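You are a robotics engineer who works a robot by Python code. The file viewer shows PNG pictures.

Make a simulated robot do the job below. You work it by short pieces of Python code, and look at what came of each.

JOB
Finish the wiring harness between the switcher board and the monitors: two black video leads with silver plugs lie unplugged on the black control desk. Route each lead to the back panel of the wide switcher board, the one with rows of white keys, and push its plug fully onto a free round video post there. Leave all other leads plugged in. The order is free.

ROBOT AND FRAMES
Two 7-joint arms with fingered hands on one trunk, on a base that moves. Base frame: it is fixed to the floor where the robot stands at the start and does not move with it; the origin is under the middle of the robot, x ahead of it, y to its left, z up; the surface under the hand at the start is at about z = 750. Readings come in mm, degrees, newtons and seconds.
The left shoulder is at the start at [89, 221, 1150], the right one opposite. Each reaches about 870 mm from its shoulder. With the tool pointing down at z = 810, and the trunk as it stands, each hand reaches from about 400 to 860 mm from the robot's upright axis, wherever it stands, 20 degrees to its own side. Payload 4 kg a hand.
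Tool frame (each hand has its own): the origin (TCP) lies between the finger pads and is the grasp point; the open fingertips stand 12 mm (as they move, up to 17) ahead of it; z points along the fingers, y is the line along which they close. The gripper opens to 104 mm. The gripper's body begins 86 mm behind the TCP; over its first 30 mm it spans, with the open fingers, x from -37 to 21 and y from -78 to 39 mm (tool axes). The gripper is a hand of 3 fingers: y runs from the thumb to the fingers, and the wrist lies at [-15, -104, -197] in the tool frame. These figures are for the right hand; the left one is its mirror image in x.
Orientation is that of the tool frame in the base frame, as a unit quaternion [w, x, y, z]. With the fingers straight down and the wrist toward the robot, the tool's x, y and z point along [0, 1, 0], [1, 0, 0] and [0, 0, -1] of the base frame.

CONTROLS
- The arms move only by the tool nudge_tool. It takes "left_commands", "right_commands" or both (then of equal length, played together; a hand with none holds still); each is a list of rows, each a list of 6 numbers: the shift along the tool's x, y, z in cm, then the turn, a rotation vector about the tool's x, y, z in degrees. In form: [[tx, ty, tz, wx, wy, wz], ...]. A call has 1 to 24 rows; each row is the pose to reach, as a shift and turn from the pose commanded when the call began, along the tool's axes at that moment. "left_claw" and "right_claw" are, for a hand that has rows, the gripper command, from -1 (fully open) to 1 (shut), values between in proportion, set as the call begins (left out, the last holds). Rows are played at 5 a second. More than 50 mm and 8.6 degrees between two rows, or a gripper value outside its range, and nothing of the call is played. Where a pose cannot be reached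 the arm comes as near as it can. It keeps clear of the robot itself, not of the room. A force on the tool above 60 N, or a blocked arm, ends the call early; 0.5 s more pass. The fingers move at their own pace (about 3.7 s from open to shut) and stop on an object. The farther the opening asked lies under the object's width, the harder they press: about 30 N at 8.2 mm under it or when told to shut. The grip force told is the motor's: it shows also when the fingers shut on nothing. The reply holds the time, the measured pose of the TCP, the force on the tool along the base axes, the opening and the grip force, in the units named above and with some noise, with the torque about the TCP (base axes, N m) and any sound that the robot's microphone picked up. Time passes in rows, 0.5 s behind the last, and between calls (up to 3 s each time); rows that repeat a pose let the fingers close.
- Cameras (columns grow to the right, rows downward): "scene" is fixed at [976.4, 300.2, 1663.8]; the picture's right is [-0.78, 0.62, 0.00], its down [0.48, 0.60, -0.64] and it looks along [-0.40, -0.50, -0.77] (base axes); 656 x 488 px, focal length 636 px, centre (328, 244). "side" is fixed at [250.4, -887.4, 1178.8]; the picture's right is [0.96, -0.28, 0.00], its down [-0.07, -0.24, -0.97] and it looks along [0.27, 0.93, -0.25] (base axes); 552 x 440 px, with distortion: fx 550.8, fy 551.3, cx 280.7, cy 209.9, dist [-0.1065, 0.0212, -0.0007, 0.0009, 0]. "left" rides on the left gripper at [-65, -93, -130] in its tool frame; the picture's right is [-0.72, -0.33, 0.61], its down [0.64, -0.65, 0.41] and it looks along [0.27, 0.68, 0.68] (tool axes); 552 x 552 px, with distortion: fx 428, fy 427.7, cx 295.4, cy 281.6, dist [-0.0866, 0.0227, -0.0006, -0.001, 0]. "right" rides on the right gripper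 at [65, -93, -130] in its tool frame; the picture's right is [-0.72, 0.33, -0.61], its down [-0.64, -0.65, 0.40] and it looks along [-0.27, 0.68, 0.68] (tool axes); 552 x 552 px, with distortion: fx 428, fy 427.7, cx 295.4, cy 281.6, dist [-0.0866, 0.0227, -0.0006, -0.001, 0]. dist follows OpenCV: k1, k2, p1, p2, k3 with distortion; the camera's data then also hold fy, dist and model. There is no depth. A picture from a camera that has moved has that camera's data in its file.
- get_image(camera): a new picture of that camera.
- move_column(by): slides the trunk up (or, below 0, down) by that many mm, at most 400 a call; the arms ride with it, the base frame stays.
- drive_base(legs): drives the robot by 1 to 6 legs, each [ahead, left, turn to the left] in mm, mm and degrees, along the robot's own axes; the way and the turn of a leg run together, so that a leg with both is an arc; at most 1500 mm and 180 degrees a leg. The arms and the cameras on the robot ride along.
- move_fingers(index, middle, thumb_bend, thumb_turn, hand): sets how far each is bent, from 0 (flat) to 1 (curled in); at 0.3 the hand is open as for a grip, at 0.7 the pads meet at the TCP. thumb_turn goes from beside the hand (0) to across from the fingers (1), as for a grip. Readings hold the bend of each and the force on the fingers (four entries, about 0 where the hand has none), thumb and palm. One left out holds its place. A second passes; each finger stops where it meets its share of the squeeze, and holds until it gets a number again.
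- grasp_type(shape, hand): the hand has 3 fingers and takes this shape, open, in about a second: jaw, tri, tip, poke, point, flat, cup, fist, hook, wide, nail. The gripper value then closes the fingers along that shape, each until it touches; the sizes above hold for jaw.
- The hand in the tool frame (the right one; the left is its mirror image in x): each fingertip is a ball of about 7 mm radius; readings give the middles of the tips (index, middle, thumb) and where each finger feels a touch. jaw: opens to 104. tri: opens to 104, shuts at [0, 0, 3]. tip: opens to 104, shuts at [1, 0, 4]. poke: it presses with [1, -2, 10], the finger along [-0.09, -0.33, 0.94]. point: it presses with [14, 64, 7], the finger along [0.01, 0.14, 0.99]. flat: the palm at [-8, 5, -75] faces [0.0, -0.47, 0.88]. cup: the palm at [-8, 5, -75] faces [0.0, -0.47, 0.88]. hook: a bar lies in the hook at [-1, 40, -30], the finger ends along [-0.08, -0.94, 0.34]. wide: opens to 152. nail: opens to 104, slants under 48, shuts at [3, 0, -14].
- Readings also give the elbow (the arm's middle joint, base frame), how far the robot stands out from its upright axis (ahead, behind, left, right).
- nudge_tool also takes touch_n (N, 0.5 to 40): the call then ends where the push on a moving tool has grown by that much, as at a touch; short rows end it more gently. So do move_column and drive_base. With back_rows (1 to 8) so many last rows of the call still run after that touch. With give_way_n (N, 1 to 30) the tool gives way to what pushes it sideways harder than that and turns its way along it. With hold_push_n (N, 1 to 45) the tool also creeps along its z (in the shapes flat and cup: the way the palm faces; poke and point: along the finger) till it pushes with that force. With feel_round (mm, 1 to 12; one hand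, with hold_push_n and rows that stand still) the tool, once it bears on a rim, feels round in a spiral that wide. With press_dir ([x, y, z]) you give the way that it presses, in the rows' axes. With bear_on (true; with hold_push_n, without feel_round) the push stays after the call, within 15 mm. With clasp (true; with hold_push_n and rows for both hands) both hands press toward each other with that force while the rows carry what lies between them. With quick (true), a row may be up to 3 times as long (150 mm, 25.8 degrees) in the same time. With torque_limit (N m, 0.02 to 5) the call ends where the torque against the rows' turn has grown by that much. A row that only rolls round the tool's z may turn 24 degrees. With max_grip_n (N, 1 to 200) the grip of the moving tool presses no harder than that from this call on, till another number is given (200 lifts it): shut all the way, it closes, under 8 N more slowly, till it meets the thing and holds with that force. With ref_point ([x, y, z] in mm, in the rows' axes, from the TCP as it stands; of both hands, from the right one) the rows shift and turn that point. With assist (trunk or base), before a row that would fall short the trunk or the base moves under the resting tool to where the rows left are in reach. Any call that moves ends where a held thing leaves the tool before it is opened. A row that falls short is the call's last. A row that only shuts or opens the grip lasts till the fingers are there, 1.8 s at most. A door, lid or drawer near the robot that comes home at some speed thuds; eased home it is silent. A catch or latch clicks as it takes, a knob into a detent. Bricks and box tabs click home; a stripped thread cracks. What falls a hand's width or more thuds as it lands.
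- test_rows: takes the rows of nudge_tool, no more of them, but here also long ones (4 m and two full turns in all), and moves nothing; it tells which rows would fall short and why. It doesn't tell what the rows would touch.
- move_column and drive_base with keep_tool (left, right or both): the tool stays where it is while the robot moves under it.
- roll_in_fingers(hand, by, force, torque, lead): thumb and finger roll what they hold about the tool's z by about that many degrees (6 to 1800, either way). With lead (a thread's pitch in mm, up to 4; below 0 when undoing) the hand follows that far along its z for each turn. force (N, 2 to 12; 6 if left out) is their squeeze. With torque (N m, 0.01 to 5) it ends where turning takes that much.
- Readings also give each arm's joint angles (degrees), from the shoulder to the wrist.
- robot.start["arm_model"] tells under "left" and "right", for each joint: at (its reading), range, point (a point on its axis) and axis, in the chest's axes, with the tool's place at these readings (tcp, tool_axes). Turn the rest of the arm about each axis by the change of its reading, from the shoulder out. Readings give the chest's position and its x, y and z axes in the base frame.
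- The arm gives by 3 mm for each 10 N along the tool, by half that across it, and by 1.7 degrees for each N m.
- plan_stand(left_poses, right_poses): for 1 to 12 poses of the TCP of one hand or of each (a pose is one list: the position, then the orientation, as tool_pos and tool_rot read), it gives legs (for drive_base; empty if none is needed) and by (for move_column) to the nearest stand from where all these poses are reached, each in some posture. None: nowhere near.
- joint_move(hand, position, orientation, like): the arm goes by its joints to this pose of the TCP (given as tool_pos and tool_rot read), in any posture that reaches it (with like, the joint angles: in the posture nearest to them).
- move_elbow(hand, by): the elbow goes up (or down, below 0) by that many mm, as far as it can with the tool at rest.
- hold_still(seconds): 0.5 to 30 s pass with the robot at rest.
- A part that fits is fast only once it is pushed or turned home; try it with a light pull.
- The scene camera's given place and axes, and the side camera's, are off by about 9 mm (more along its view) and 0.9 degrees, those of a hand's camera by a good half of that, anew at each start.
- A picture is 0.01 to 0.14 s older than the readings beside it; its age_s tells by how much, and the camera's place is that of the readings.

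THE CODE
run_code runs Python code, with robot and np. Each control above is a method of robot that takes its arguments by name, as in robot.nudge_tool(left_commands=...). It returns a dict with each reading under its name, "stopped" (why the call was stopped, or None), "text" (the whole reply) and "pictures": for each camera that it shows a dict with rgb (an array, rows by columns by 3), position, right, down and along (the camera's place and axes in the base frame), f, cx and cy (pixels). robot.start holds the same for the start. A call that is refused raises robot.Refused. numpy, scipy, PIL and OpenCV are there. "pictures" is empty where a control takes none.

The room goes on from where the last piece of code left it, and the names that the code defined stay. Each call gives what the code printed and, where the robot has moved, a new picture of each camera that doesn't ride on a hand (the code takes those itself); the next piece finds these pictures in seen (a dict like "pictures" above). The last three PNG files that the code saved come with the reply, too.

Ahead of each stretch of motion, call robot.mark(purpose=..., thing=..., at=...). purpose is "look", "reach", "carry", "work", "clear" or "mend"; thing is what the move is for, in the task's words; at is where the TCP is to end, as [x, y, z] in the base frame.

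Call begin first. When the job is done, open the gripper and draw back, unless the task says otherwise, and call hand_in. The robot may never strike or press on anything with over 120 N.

Request:
begin()

```text
The code runs in /workdir/runs/start0.
time_s: 0.0
left_tool_pos: [573.8, 162.8, 1145.2]
left_tool_rot: [-0.002, 0.707, 0.707, 0.0]
left_force: [0.7, 0.8, 0.2]
left_ft_torque: [-0.02, 0.0, 0.0]
left_opening: 103.4
left_grip_force: 0.0
left_shape: jaw
left_bend: [0.3, 0.3, 0.3, 0.97]
left_finger forces: [0.1, 0.0, 0.0, 0.1, 0.0, 0.0]
left_fingertips: [[-6.0, 57.5, 2.8], [11.0, 58.8, 4.2], [0.0, -58.8, 1.8]]
left_joint angles: [68.3, 45.3, -19.8, 107.3, 54.3, -115.4, 47.4]
left_elbow: [364.8, 380.3, 1115.9]
right_tool_pos: [486.3, -370.6, 1059.8]
right_tool_rot: [-0.001, 0.707, 0.708, 0.0]
right_force: [0.2, -0.1, -0.2]
right_ft_torque: [0.01, 0.0, -0.01]
right_opening: 103.5
right_grip_force: 0.0
right_shape: jaw
right_bend: [0.3, 0.3, 0.3, 0.97]
right_finger forces: [0.0, 0.1, 0.0, 0.1, 0.0, 0.0]
right_fingertips: [[5.8, 58.2, 2.3], [-11.0, 59.5, 3.8], [0.1, -59.4, 2.0]]
right_joint angles: [9.9, 92.6, 11.1, 121.3, 81.9, -75.6, 35.9]
right_elbow: [111.8, -544.3, 1165.8]
trunk travel left (down, up): [-552.0, 388.0]
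robot x, y, heading: [-0.5, -3.0, 0.1]
stands out: [651.0, 305.0, 458.0, 612.0]
chest position: [3.1, -1.3, 1136.6]
chest axes: [[1.0, 0.0, -0.0023], [0.0, 1.0, 0.001], [0.0023, -0.001, 1.0]]
at 0 s; pictures: scene, side
```

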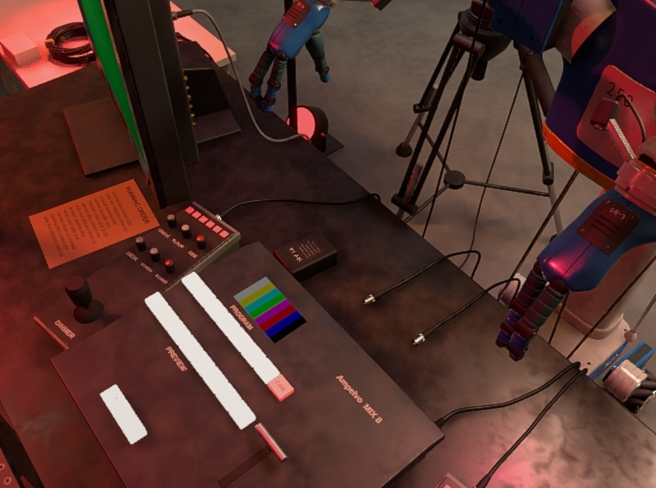

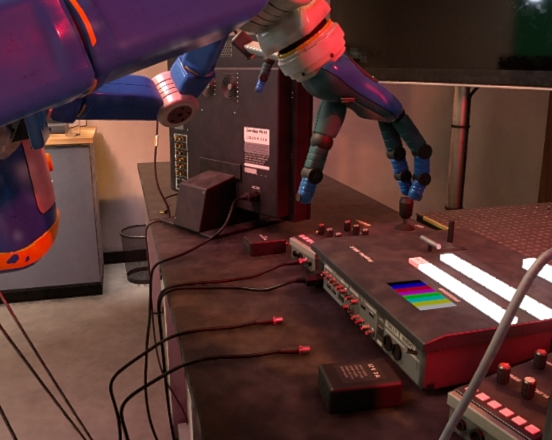

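```python
import numpy as np, cv2
from PIL import Image
print(robot.start.keys())
P={}
for c in ['scene','side','left','right']:
    r=robot.get_image(camera=c)
    P[c]=r['pictures'][c]
    print(c,{k:v for k,v in P[c].items() if k!='rgb'})
def up(p,box=None,s=2,name='a.png',gamma=1.0):
    im=p['rgb']
    if gamma!=1.0: im=(255*(im/255.)**gamma).astype(np.uint8)
    im=Image.fromarray(im)
    if box: im=im.crop(box)
    im=im.resize((int(im.width*s),int(im.height*s)),Image.BICUBIC); im.save(name)
up(P['left'],name='l.png',gamma=.7);up(P['right'],name='r.png',gamma=.7)
up(P['side'],(220,200,460,420),5,'s.png',.7)
print(robot.start['arm_model'])
```

```text
dict_keys(['stopped', 'text', 'time_s', 'left_tool_pos', 'left_tool_rot', 'left_force', 'left_ft_torque', 'left_opening', 'left_grip_force', 'left_shape', 'left_bend', 'left_finger forces', 'left_fingertips', 'left_joint angles', 'left_elbow', 'right_tool_pos', 'right_tool_rot', 'right_force', 'right_ft_torque', 'right_opening', 'right_grip_force', 'right_shape', 'right_bend', 'right_finger forces', 'right_fingertips', 'right_joint angles', 'right_elbow', 'trunk travel left (down, up)', 'robot x, y, heading', 'stands out', 'chest position', 'chest axes', 'pictures', 'arm_model'])
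scene {'position': array([ 976.4,  300.2, 1663.8]), 'right': array([-0.7819,  0.6234,  0.    ]), 'down': array([ 0.4808,  0.6031, -0.6365]), 'along': array([-0.3968, -0.4977, -0.7712]), 'f': 635.9, 'cx': 328.0, 'cy': 244.0, 'age_s': 0.088}
side {'position': array([ 250.4, -887.4, 1178.8]), 'right': array([ 0.959 , -0.2835,  0.    ]), 'down': array([-0.0704, -0.2383, -0.9686]), 'along': array([ 0.2746,  0.9289, -0.2485]), 'f': 550.8, 'cx': 280.7, 'cy': 209.9, 'fy': 551.3, 'dist': array([-0.1065,  0.0212, -0.0007,  0.0009,  0.    ]), 'model': 'radial', 'age_s': 0.088}
left {'position': array([ 482.2,   98.1, 1273.7]), 'right': array([-0.3259, -0.7188, -0.614 ]), 'down': array([-0.6536,  0.6407, -0.4031]), 'along': array([ 0.6831,  0.2699, -0.6786]), 'f': 428.0, 'cx': 295.4, 'cy': 281.6, 'fy': 427.7, 'dist': array([-0.0866,  0.0227, -0.0006, -0.001 ,  0.    ]), 'model': 'radial', 'age_s': 0.104}
right {'position': array([ 392.9, -306.9, 1189.1]), 'right': array([ 0.3263, -0.7193,  0.6133]), 'down': array([-0.6537, -0.6403, -0.4032]), 'along': array([ 0.6828, -0.2694, -0.6792]), 'f': 428.0, 'cx': 295.4, 'cy': 281.6, 'fy': 427.7, 'dist': array([-0.0866,  0.0227, -0.0006, -0.001 ,  0.    ]), 'model': 'radial', 'age_s': 0.079}
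{'left': {'at': [68.3, 45.34, -19.81, 107.31, 54.27, -115.35, 47.4], 'range': [[-66.0, 170.0], [-23.0, 147.0], [-147.0, 147.0], [2.0, 144.0], [-164.0, 164.0], [-115.0, 115.0], [-172.0, 172.0]], 'point': [[67.4, 156.1, 0.9], [86.6, 222.3, 13.3], [165.3, 274.8, -3.1], [363.7, 381.5, -20.5], [415.0, 324.4, 53.6], [464.7, 179.8, 208.4], [498.0, 179.8, 164.6]], 'axis': [[0.0007, -0.9556, -0.2946], [0.3677, -0.2737, 0.8888], [-0.8196, -0.5469, 0.1707], [0.2888, -0.6516, -0.7014], [-0.2285, 0.6645, -0.7115], [-0.5862, -0.6774, -0.4444], [-0.6046, 0.0005, 0.7966]], 'slides': [False, False, False, False, False, False, False], 'tcp': [569.8, 164.6, 11.5], 'tool_axes': [[-0.0003, 1.0, -0.0009], [1.0, 0.0003, 0.0035], [0.0035, -0.0009, -1.0]]}, 'right': {'at': [9.88, 92.62, 11.12, 121.29, 81.94, -75.58, 35.88], 'range': [[-66.0, 170.0], [-23.0, 147.0], [-147.0, 147.0], [2.0, 144.0], [-164.0, 164.0], [-115.0, 115.0], [-172.0, 172.0]], 'point': [[67.4, -153.9, 1.2], [70.9, -223.8, 1.5], [75.1, -319.6, 6.4], [112.7, -541.3, 28.2], [207.8, -507.9, 63.2], [376.6, -384.3, 123.2], [409.8, -384.4, 79.4]], 'axis': [[-0.0007, -0.9551, 0.2965], [-0.9848, -0.0509, -0.1662], [0.043, -0.9978, 0.0504], [-0.3551, 0.0318, 0.9343], [0.7757, 0.5678, 0.2754], [0.4668, -0.8099, 0.3551], [0.6046, -0.0008, -0.7966]], 'slides': [False, False, False, False, False, False, False], 'tcp': [481.7, -369.4, -73.7], 'tool_axes': [[0.0, 1.0, -0.001], [1.0, 0.0, 0.0034], [0.0034, -0.001, -1.0]]}}
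at 0 s; pictures: l.png, r.png, s.png
```

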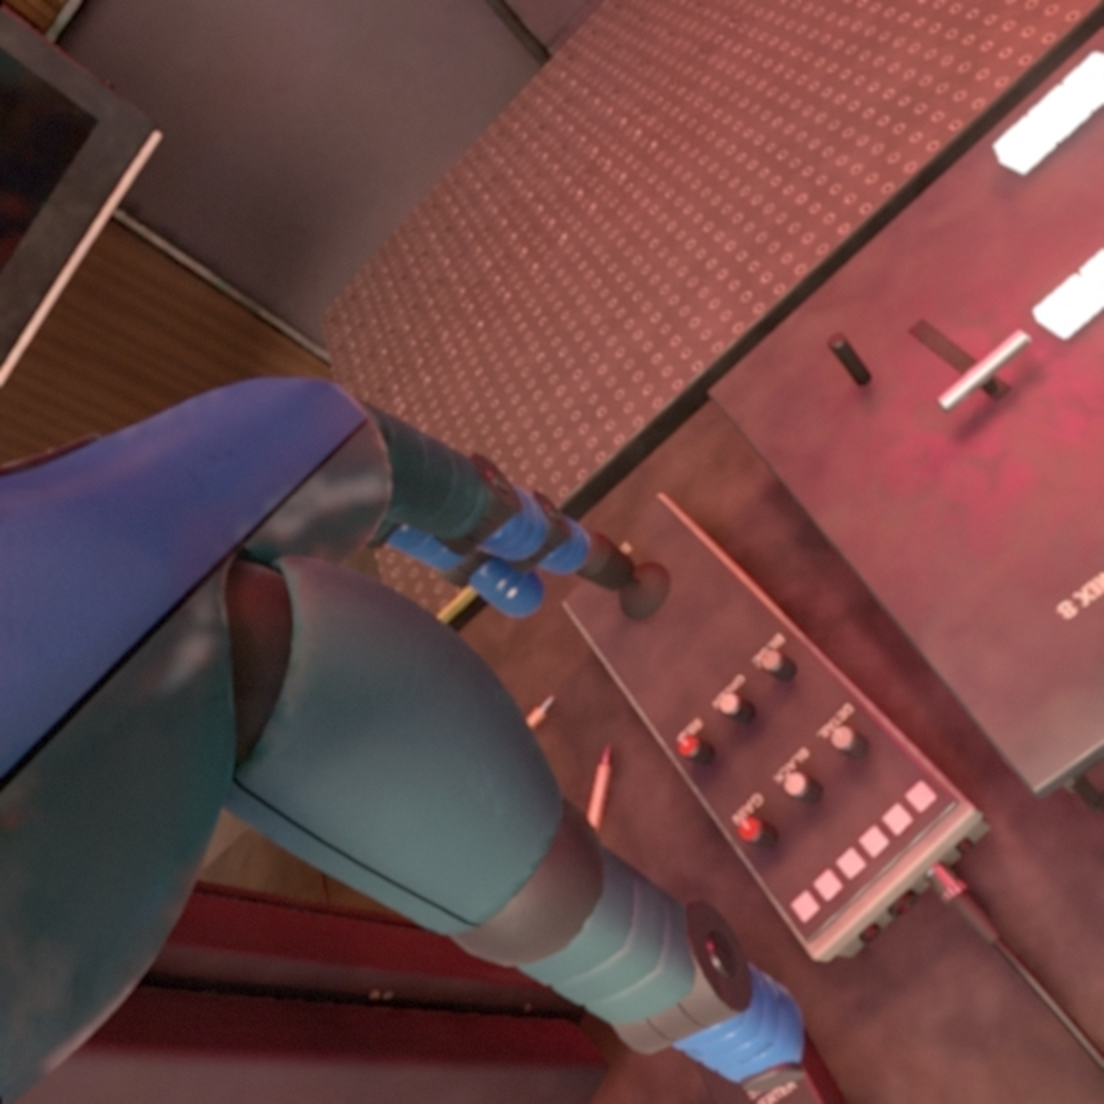

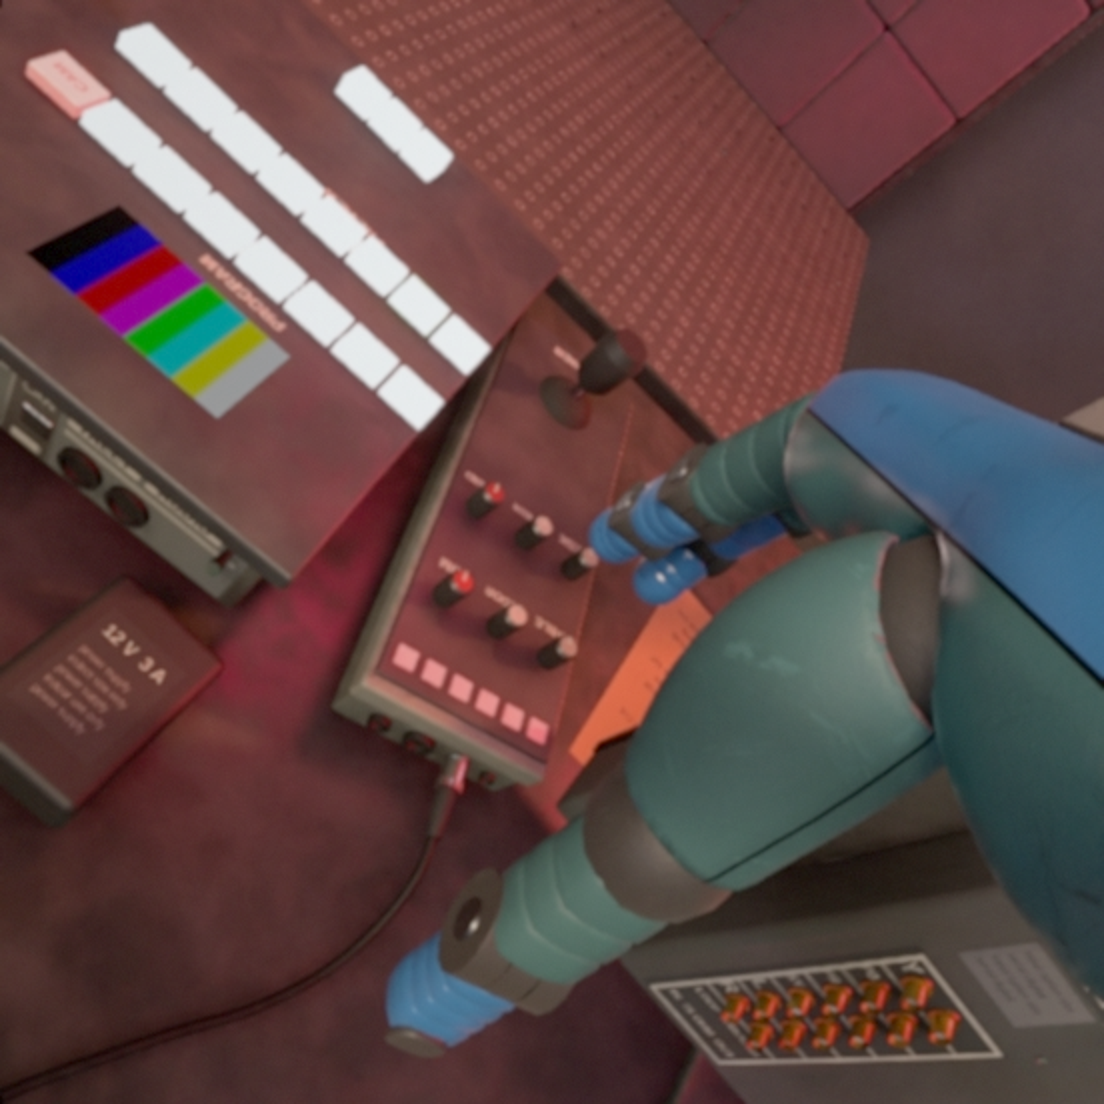

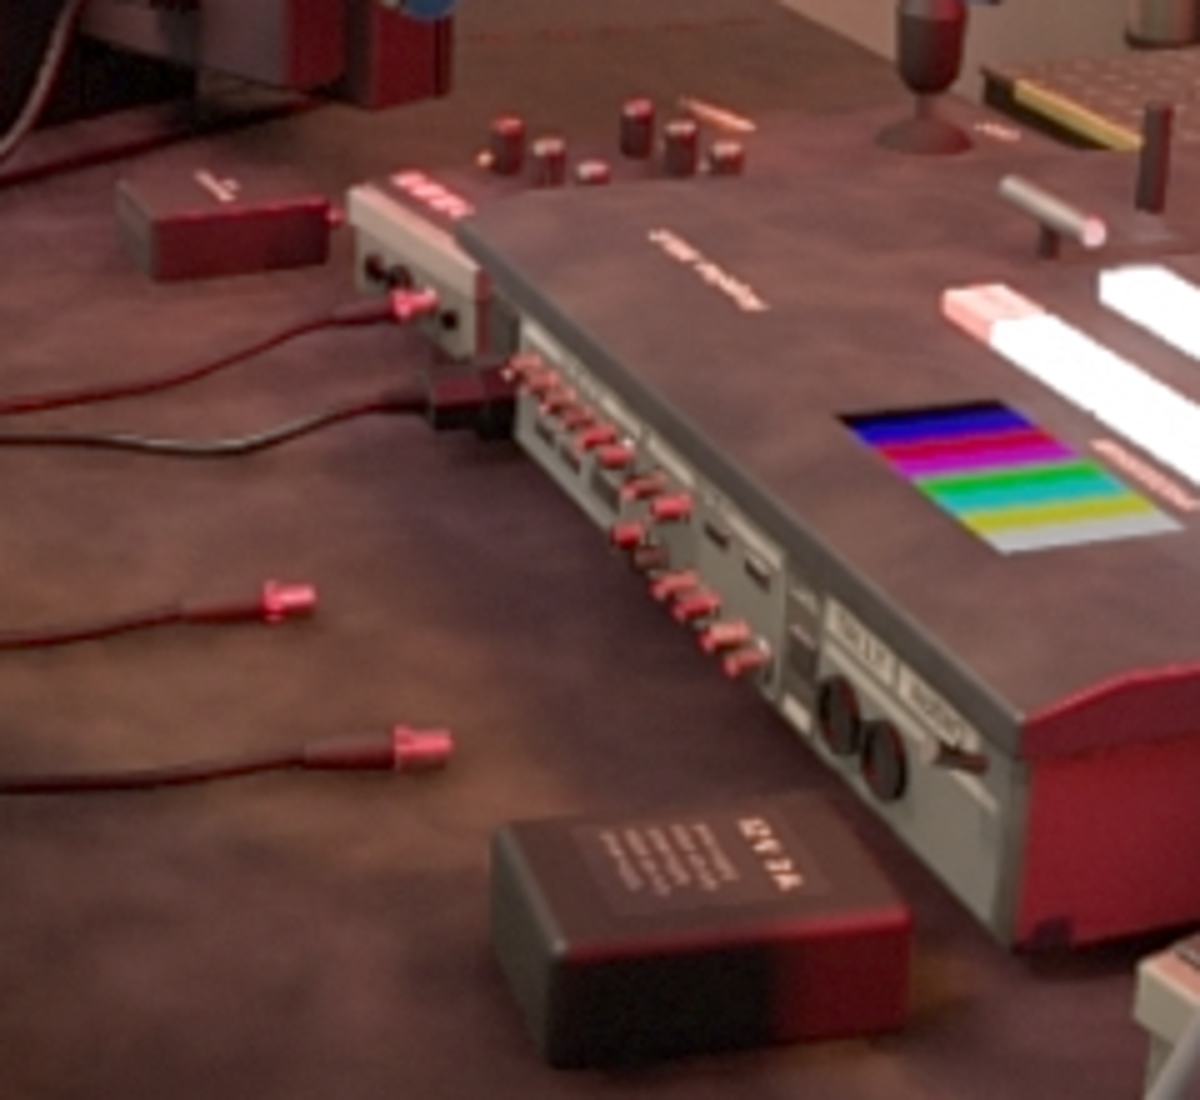

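```python
from scipy.spatial.transform import Rotation as Rot
def grab(c,n=6):
    ps=[robot.get_image(camera=c)['pictures'][c] for _ in range(n)]
    p=dict(ps[-1]); p['rgb']=np.mean([q['rgb'] for q in ps],0).round().astype(np.uint8)
    for k in ['position','right','down','along']: p[k]=np.mean([q[k] for q in ps],0)
    return p
def KD(p):
    K=np.array([[p['f'],0,p['cx']],[0,p.get('fy',p['f']),p['cy']],[0,0,1.]]); d=np.array(p.get('dist',np.zeros(5)),float)
    return K,d
def RC(p): return np.array([p['right'],p['down'],p['along']]).T
def ray(p,u,v):
    K,d=KD(p); x=cv2.undistortPoints(np.array([[[u,v]]],float),K,d)[0,0]
    r=RC(p)@np.array([x[0],x[1],1]); return np.array(p['position'],float),r/np.linalg.norm(r)
def onz(p,u,v,z):
    o,r=ray(p,u,v); return o+r*(z-o[2])/r[2]
def proj(p,X):
    K,d=KD(p); X=np.atleast_2d(X).astype(float); Xc=(X-p['position'])@RC(p)
    return cv2.projectPoints(Xc,np.zeros(3),np.zeros(3),K,d)[0][:,0]
def tri(obs):
    A=np.zeros((3,3));b=np.zeros(3);rs=[]
    for p,u,v in obs:
        o,r=ray(p,u,v);M=np.eye(3)-np.outer(r,r);A+=M;b+=M@o;rs.append((o,M))
    X=np.linalg.solve(A,b); return X,[round(float(np.linalg.norm(M@(X-o))),1) for o,M in rs]
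from PIL import ImageDraw
def up(p,box=None,s=2,name='a.png',gamma=0.7,grid=None,pts=None):
    im=p['rgb']
    im=(255*(im/255.)**gamma).astype(np.uint8)
    im=Image.fromarray(im)
    if box is None: box=(0,0,im.width,im.height)
    im=im.crop(box)
    im=im.resize((int(im.width*s),int(im.height*s)),Image.BICUBIC)
    d=ImageDraw.Draw(im)
    f=lambda u,v:((u+.5-box[0])*s,(v+.5-box[1])*s)
    if grid:
        for u in range(-(-box[0]//grid)*grid,box[2],grid):
            x,_=f(u,0); d.line([x,0,x,8],fill='yellow'); d.text((x+2,8),str(u),fill='yellow')
        for v in range(-(-box[1]//grid)*grid,box[3],grid):
            _,y=f(0,v); d.line([0,y,8,y],fill='yellow'); d.text((10,y-5),str(v),fill='yellow')
    if pts is not None:
        for u,v in pts:
            x,y=f(u,v); d.line([x-5,y,x+5,y],fill='lime'); d.line([x,y-5,x,y+5],fill='lime')
    im.save(name)
np.set_printoptions(precision=2,suppress=True)
S0=grab('scene');D0=grab('side');L0=grab('left');R0=grab('right')
print(robot.get_image(camera='side').get('time_s'))
up(S0,(330,230,560,440),5,'a.png',grid=20)
up(D0,(310,255,410,365),11,'b.png',grid=10)
up(D0,(90,230,330,440),5,'c.png',grid=20)
```

```text
None
at 0 s; pictures: a.png, b.png, c.png
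```

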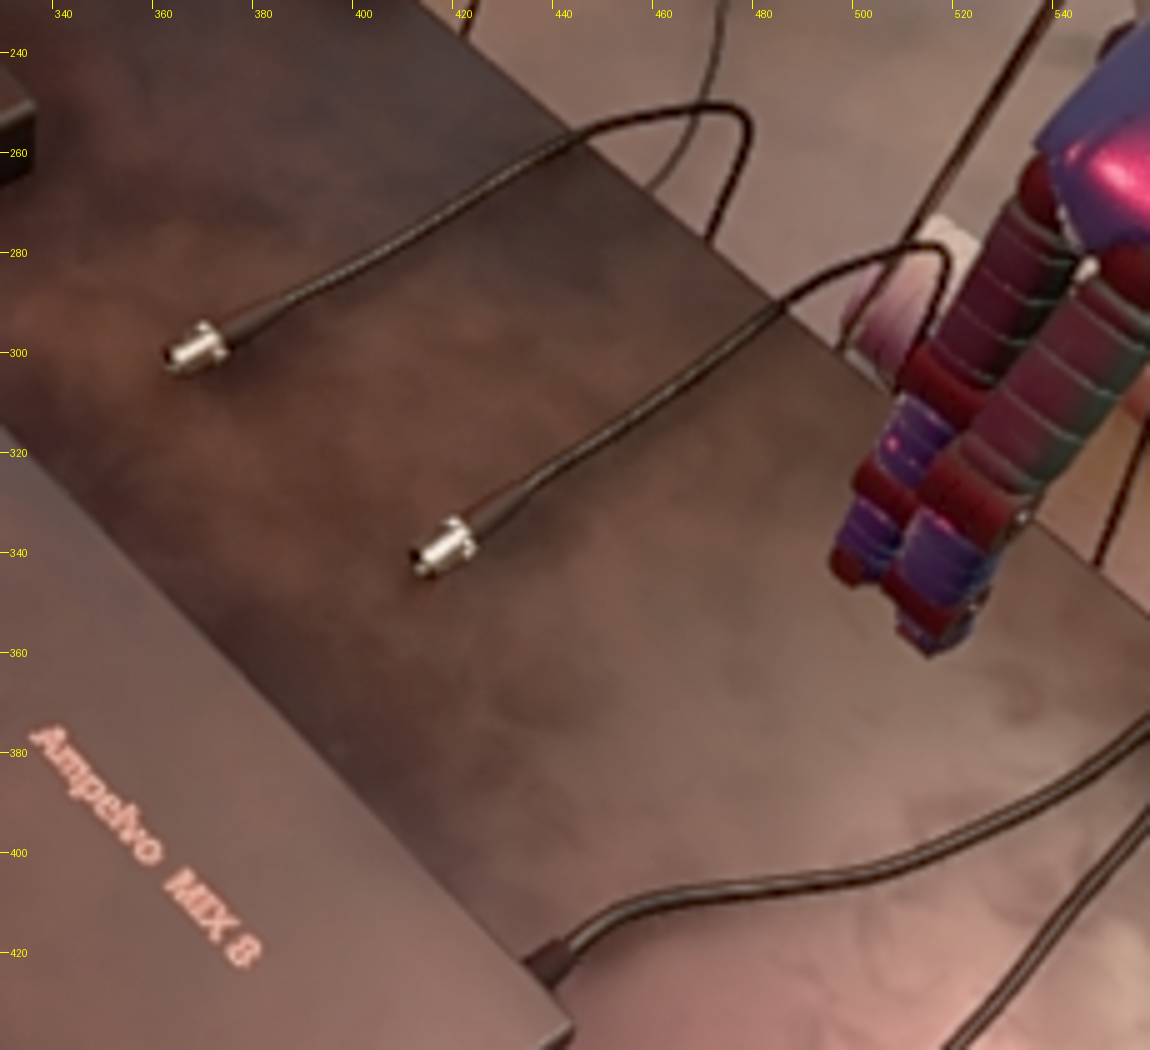

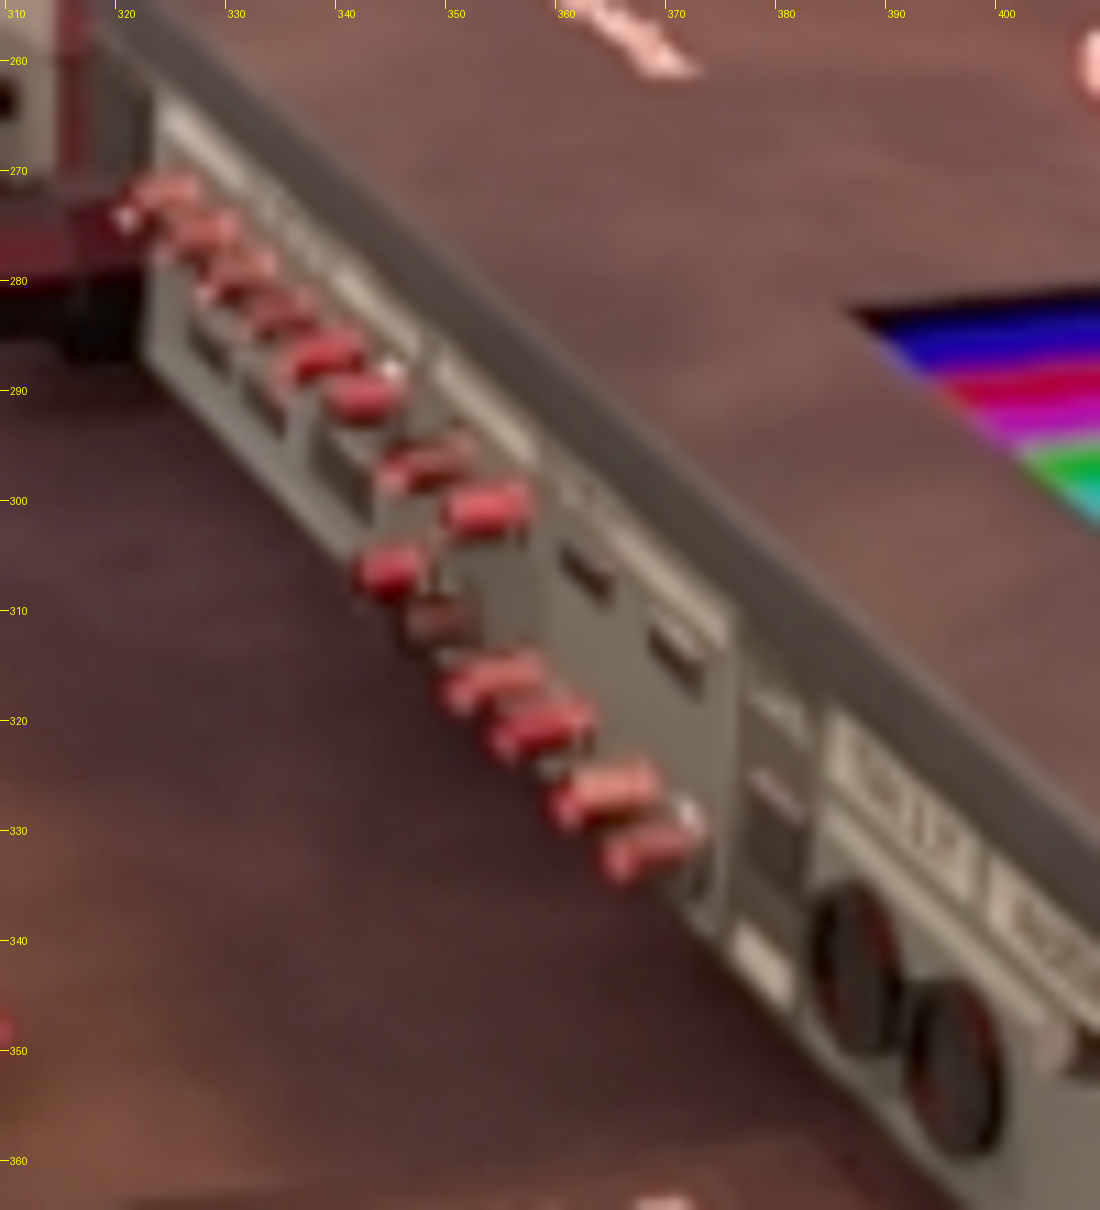

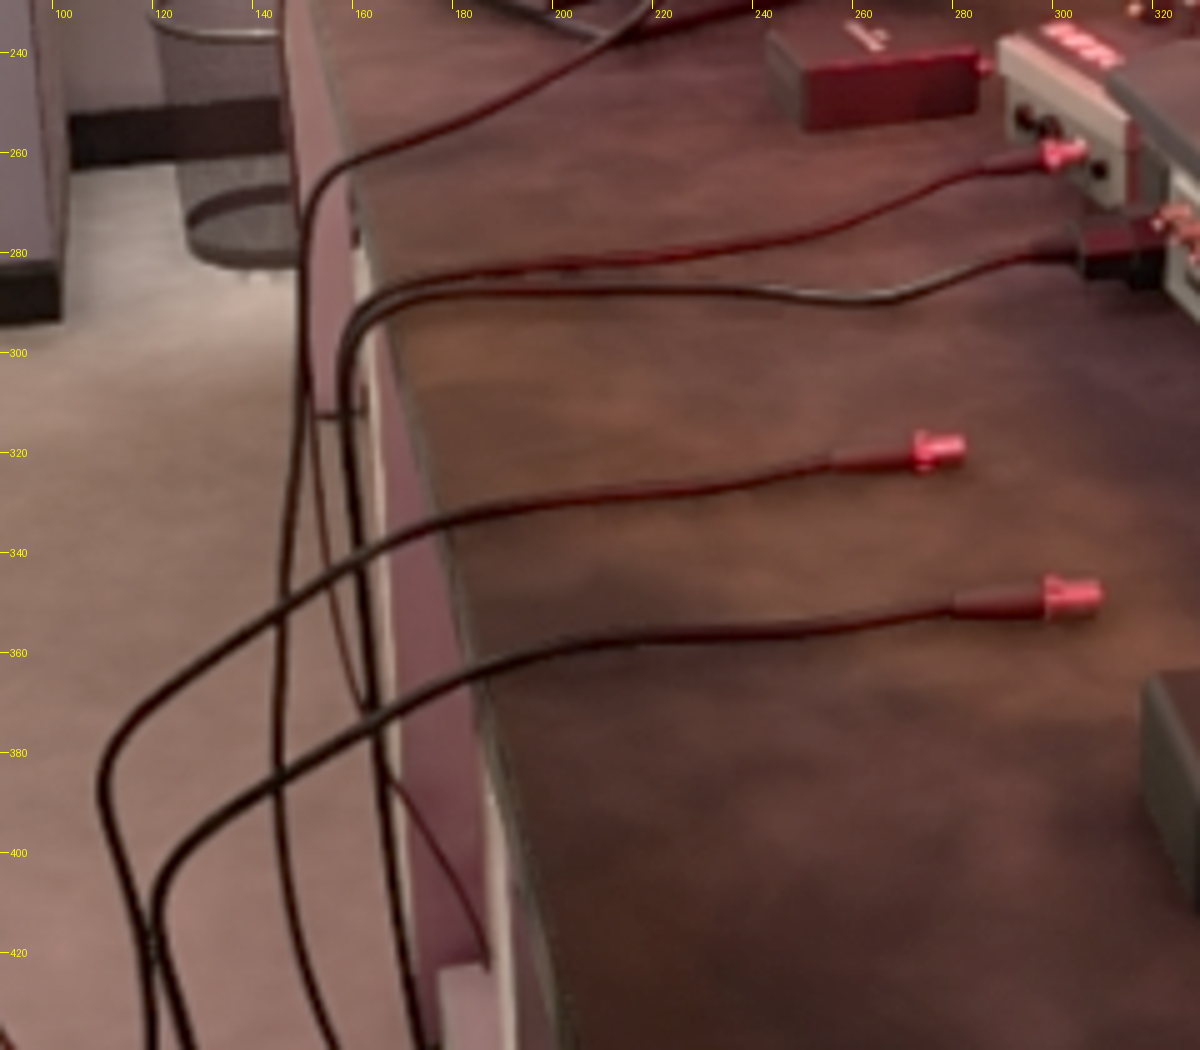

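```python
print('A tip',tri([(S0,363,301.8),(D0,310,348.5)]))
print('A collar',tri([(S0,372.5,297.5),(D0,299.5,349)]))
print('A boot end',tri([(S0,388,290),(D0,280,350.8)]))
print('B tip',tri([(S0,413,342),(D0,282.5,319)]))
print('B collar',tri([(S0,422,336.5),(D0,274,319.7)]))
print('B boot end',tri([(S0,435,328),(D0,256,322)]))
up(S0,(200,200,460,460),4.5,'a.png',grid=20)
up(D0,(300,220,552,420),4.5,'b.png',grid=20)
up(R0,(0,80,260,420),3.5,'c.png',grid=20)
```

```text
A tip (array([ 527.94, -148.43,  746.41]), [10.4, 10.4])
A collar (array([ 510.18, -145.31,  746.82]), [9.3, 9.3])
A boot end (array([ 478.39, -141.11,  746.32]), [8.6, 8.6])
B tip (array([515.63, -35.65, 747.26]), [10.2, 10.2])
B collar (array([498.62, -34.32, 748.05]), [8.5, 8.5])
B boot end (array([467.45, -33.11, 746.5 ]), [9.9, 9.9])
at 0 s; pictures: a.png, b.png, c.png
```

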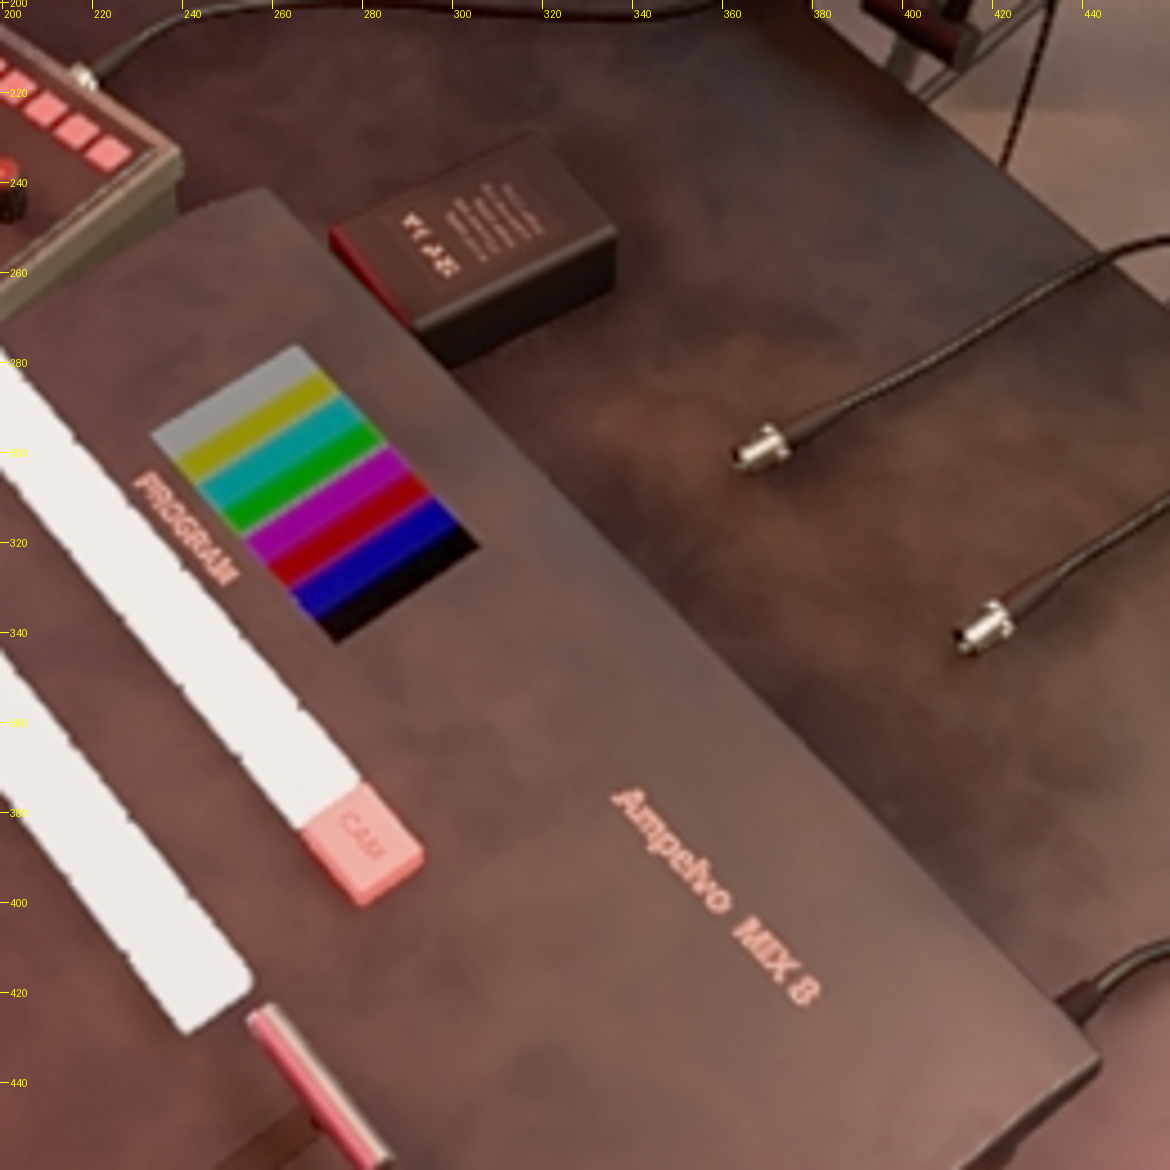

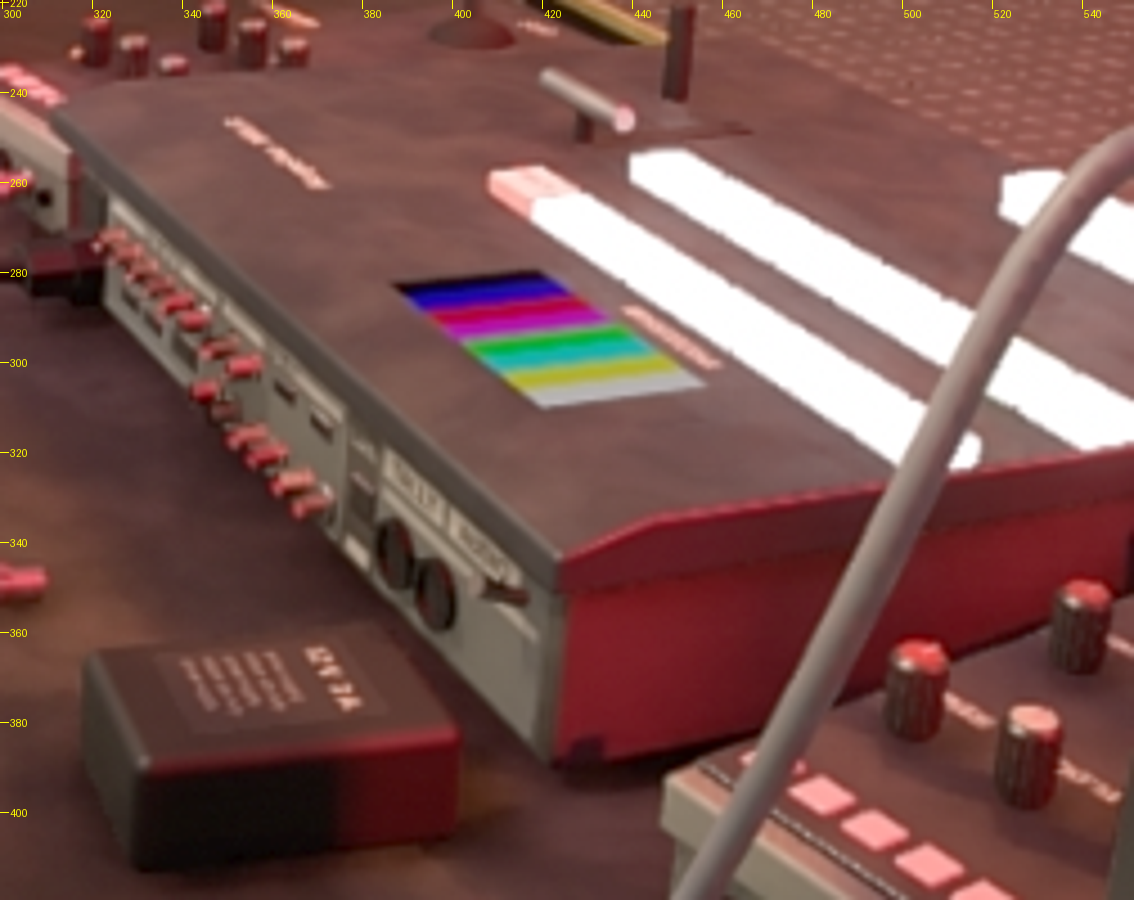

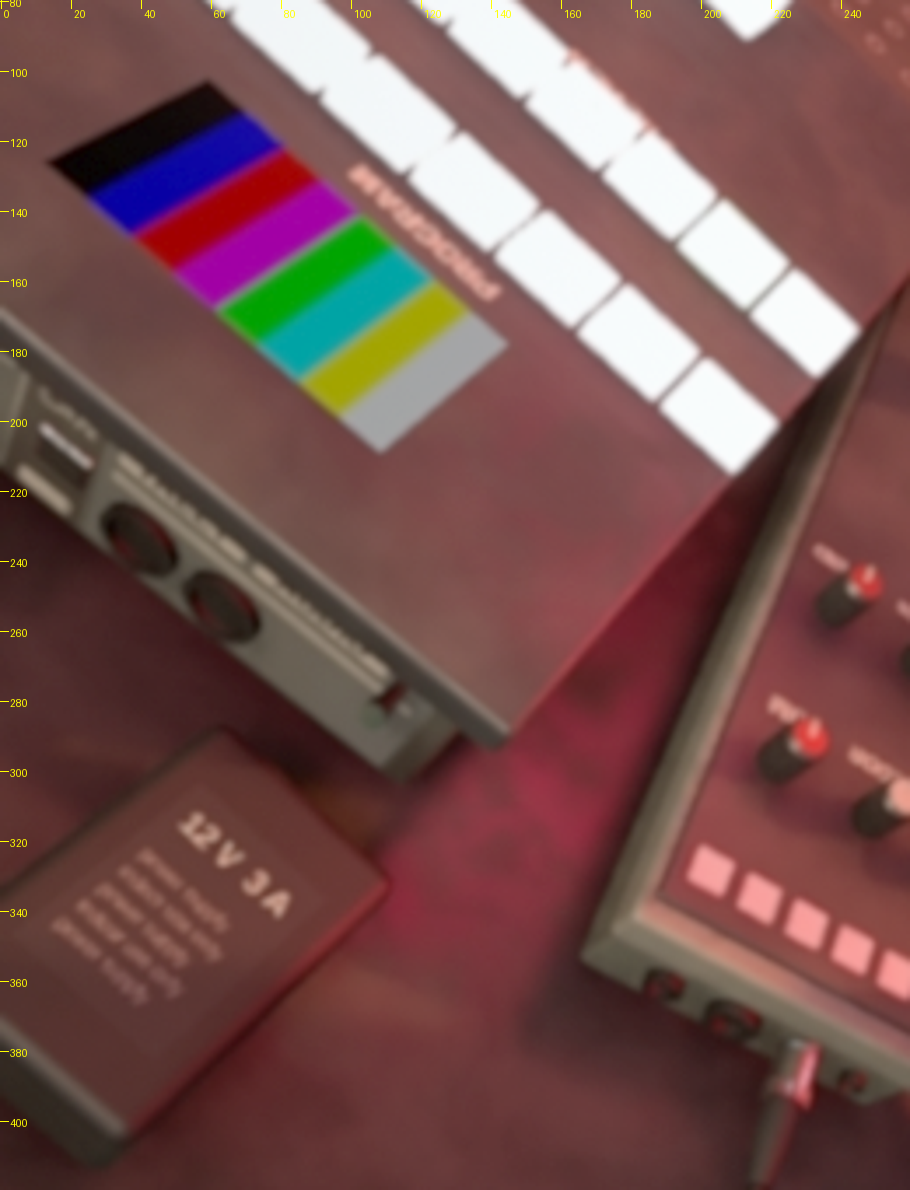

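```python
up(L0,(330,0,552,280),4,'a.png',grid=20)
up(L0,(330,290,552,552),4.3,'b.png',grid=20)
up(S0,(60,330,500,488),3,'c.png',grid=20)
```

```text
at 0 s; pictures: a.png, b.png, c.png
```

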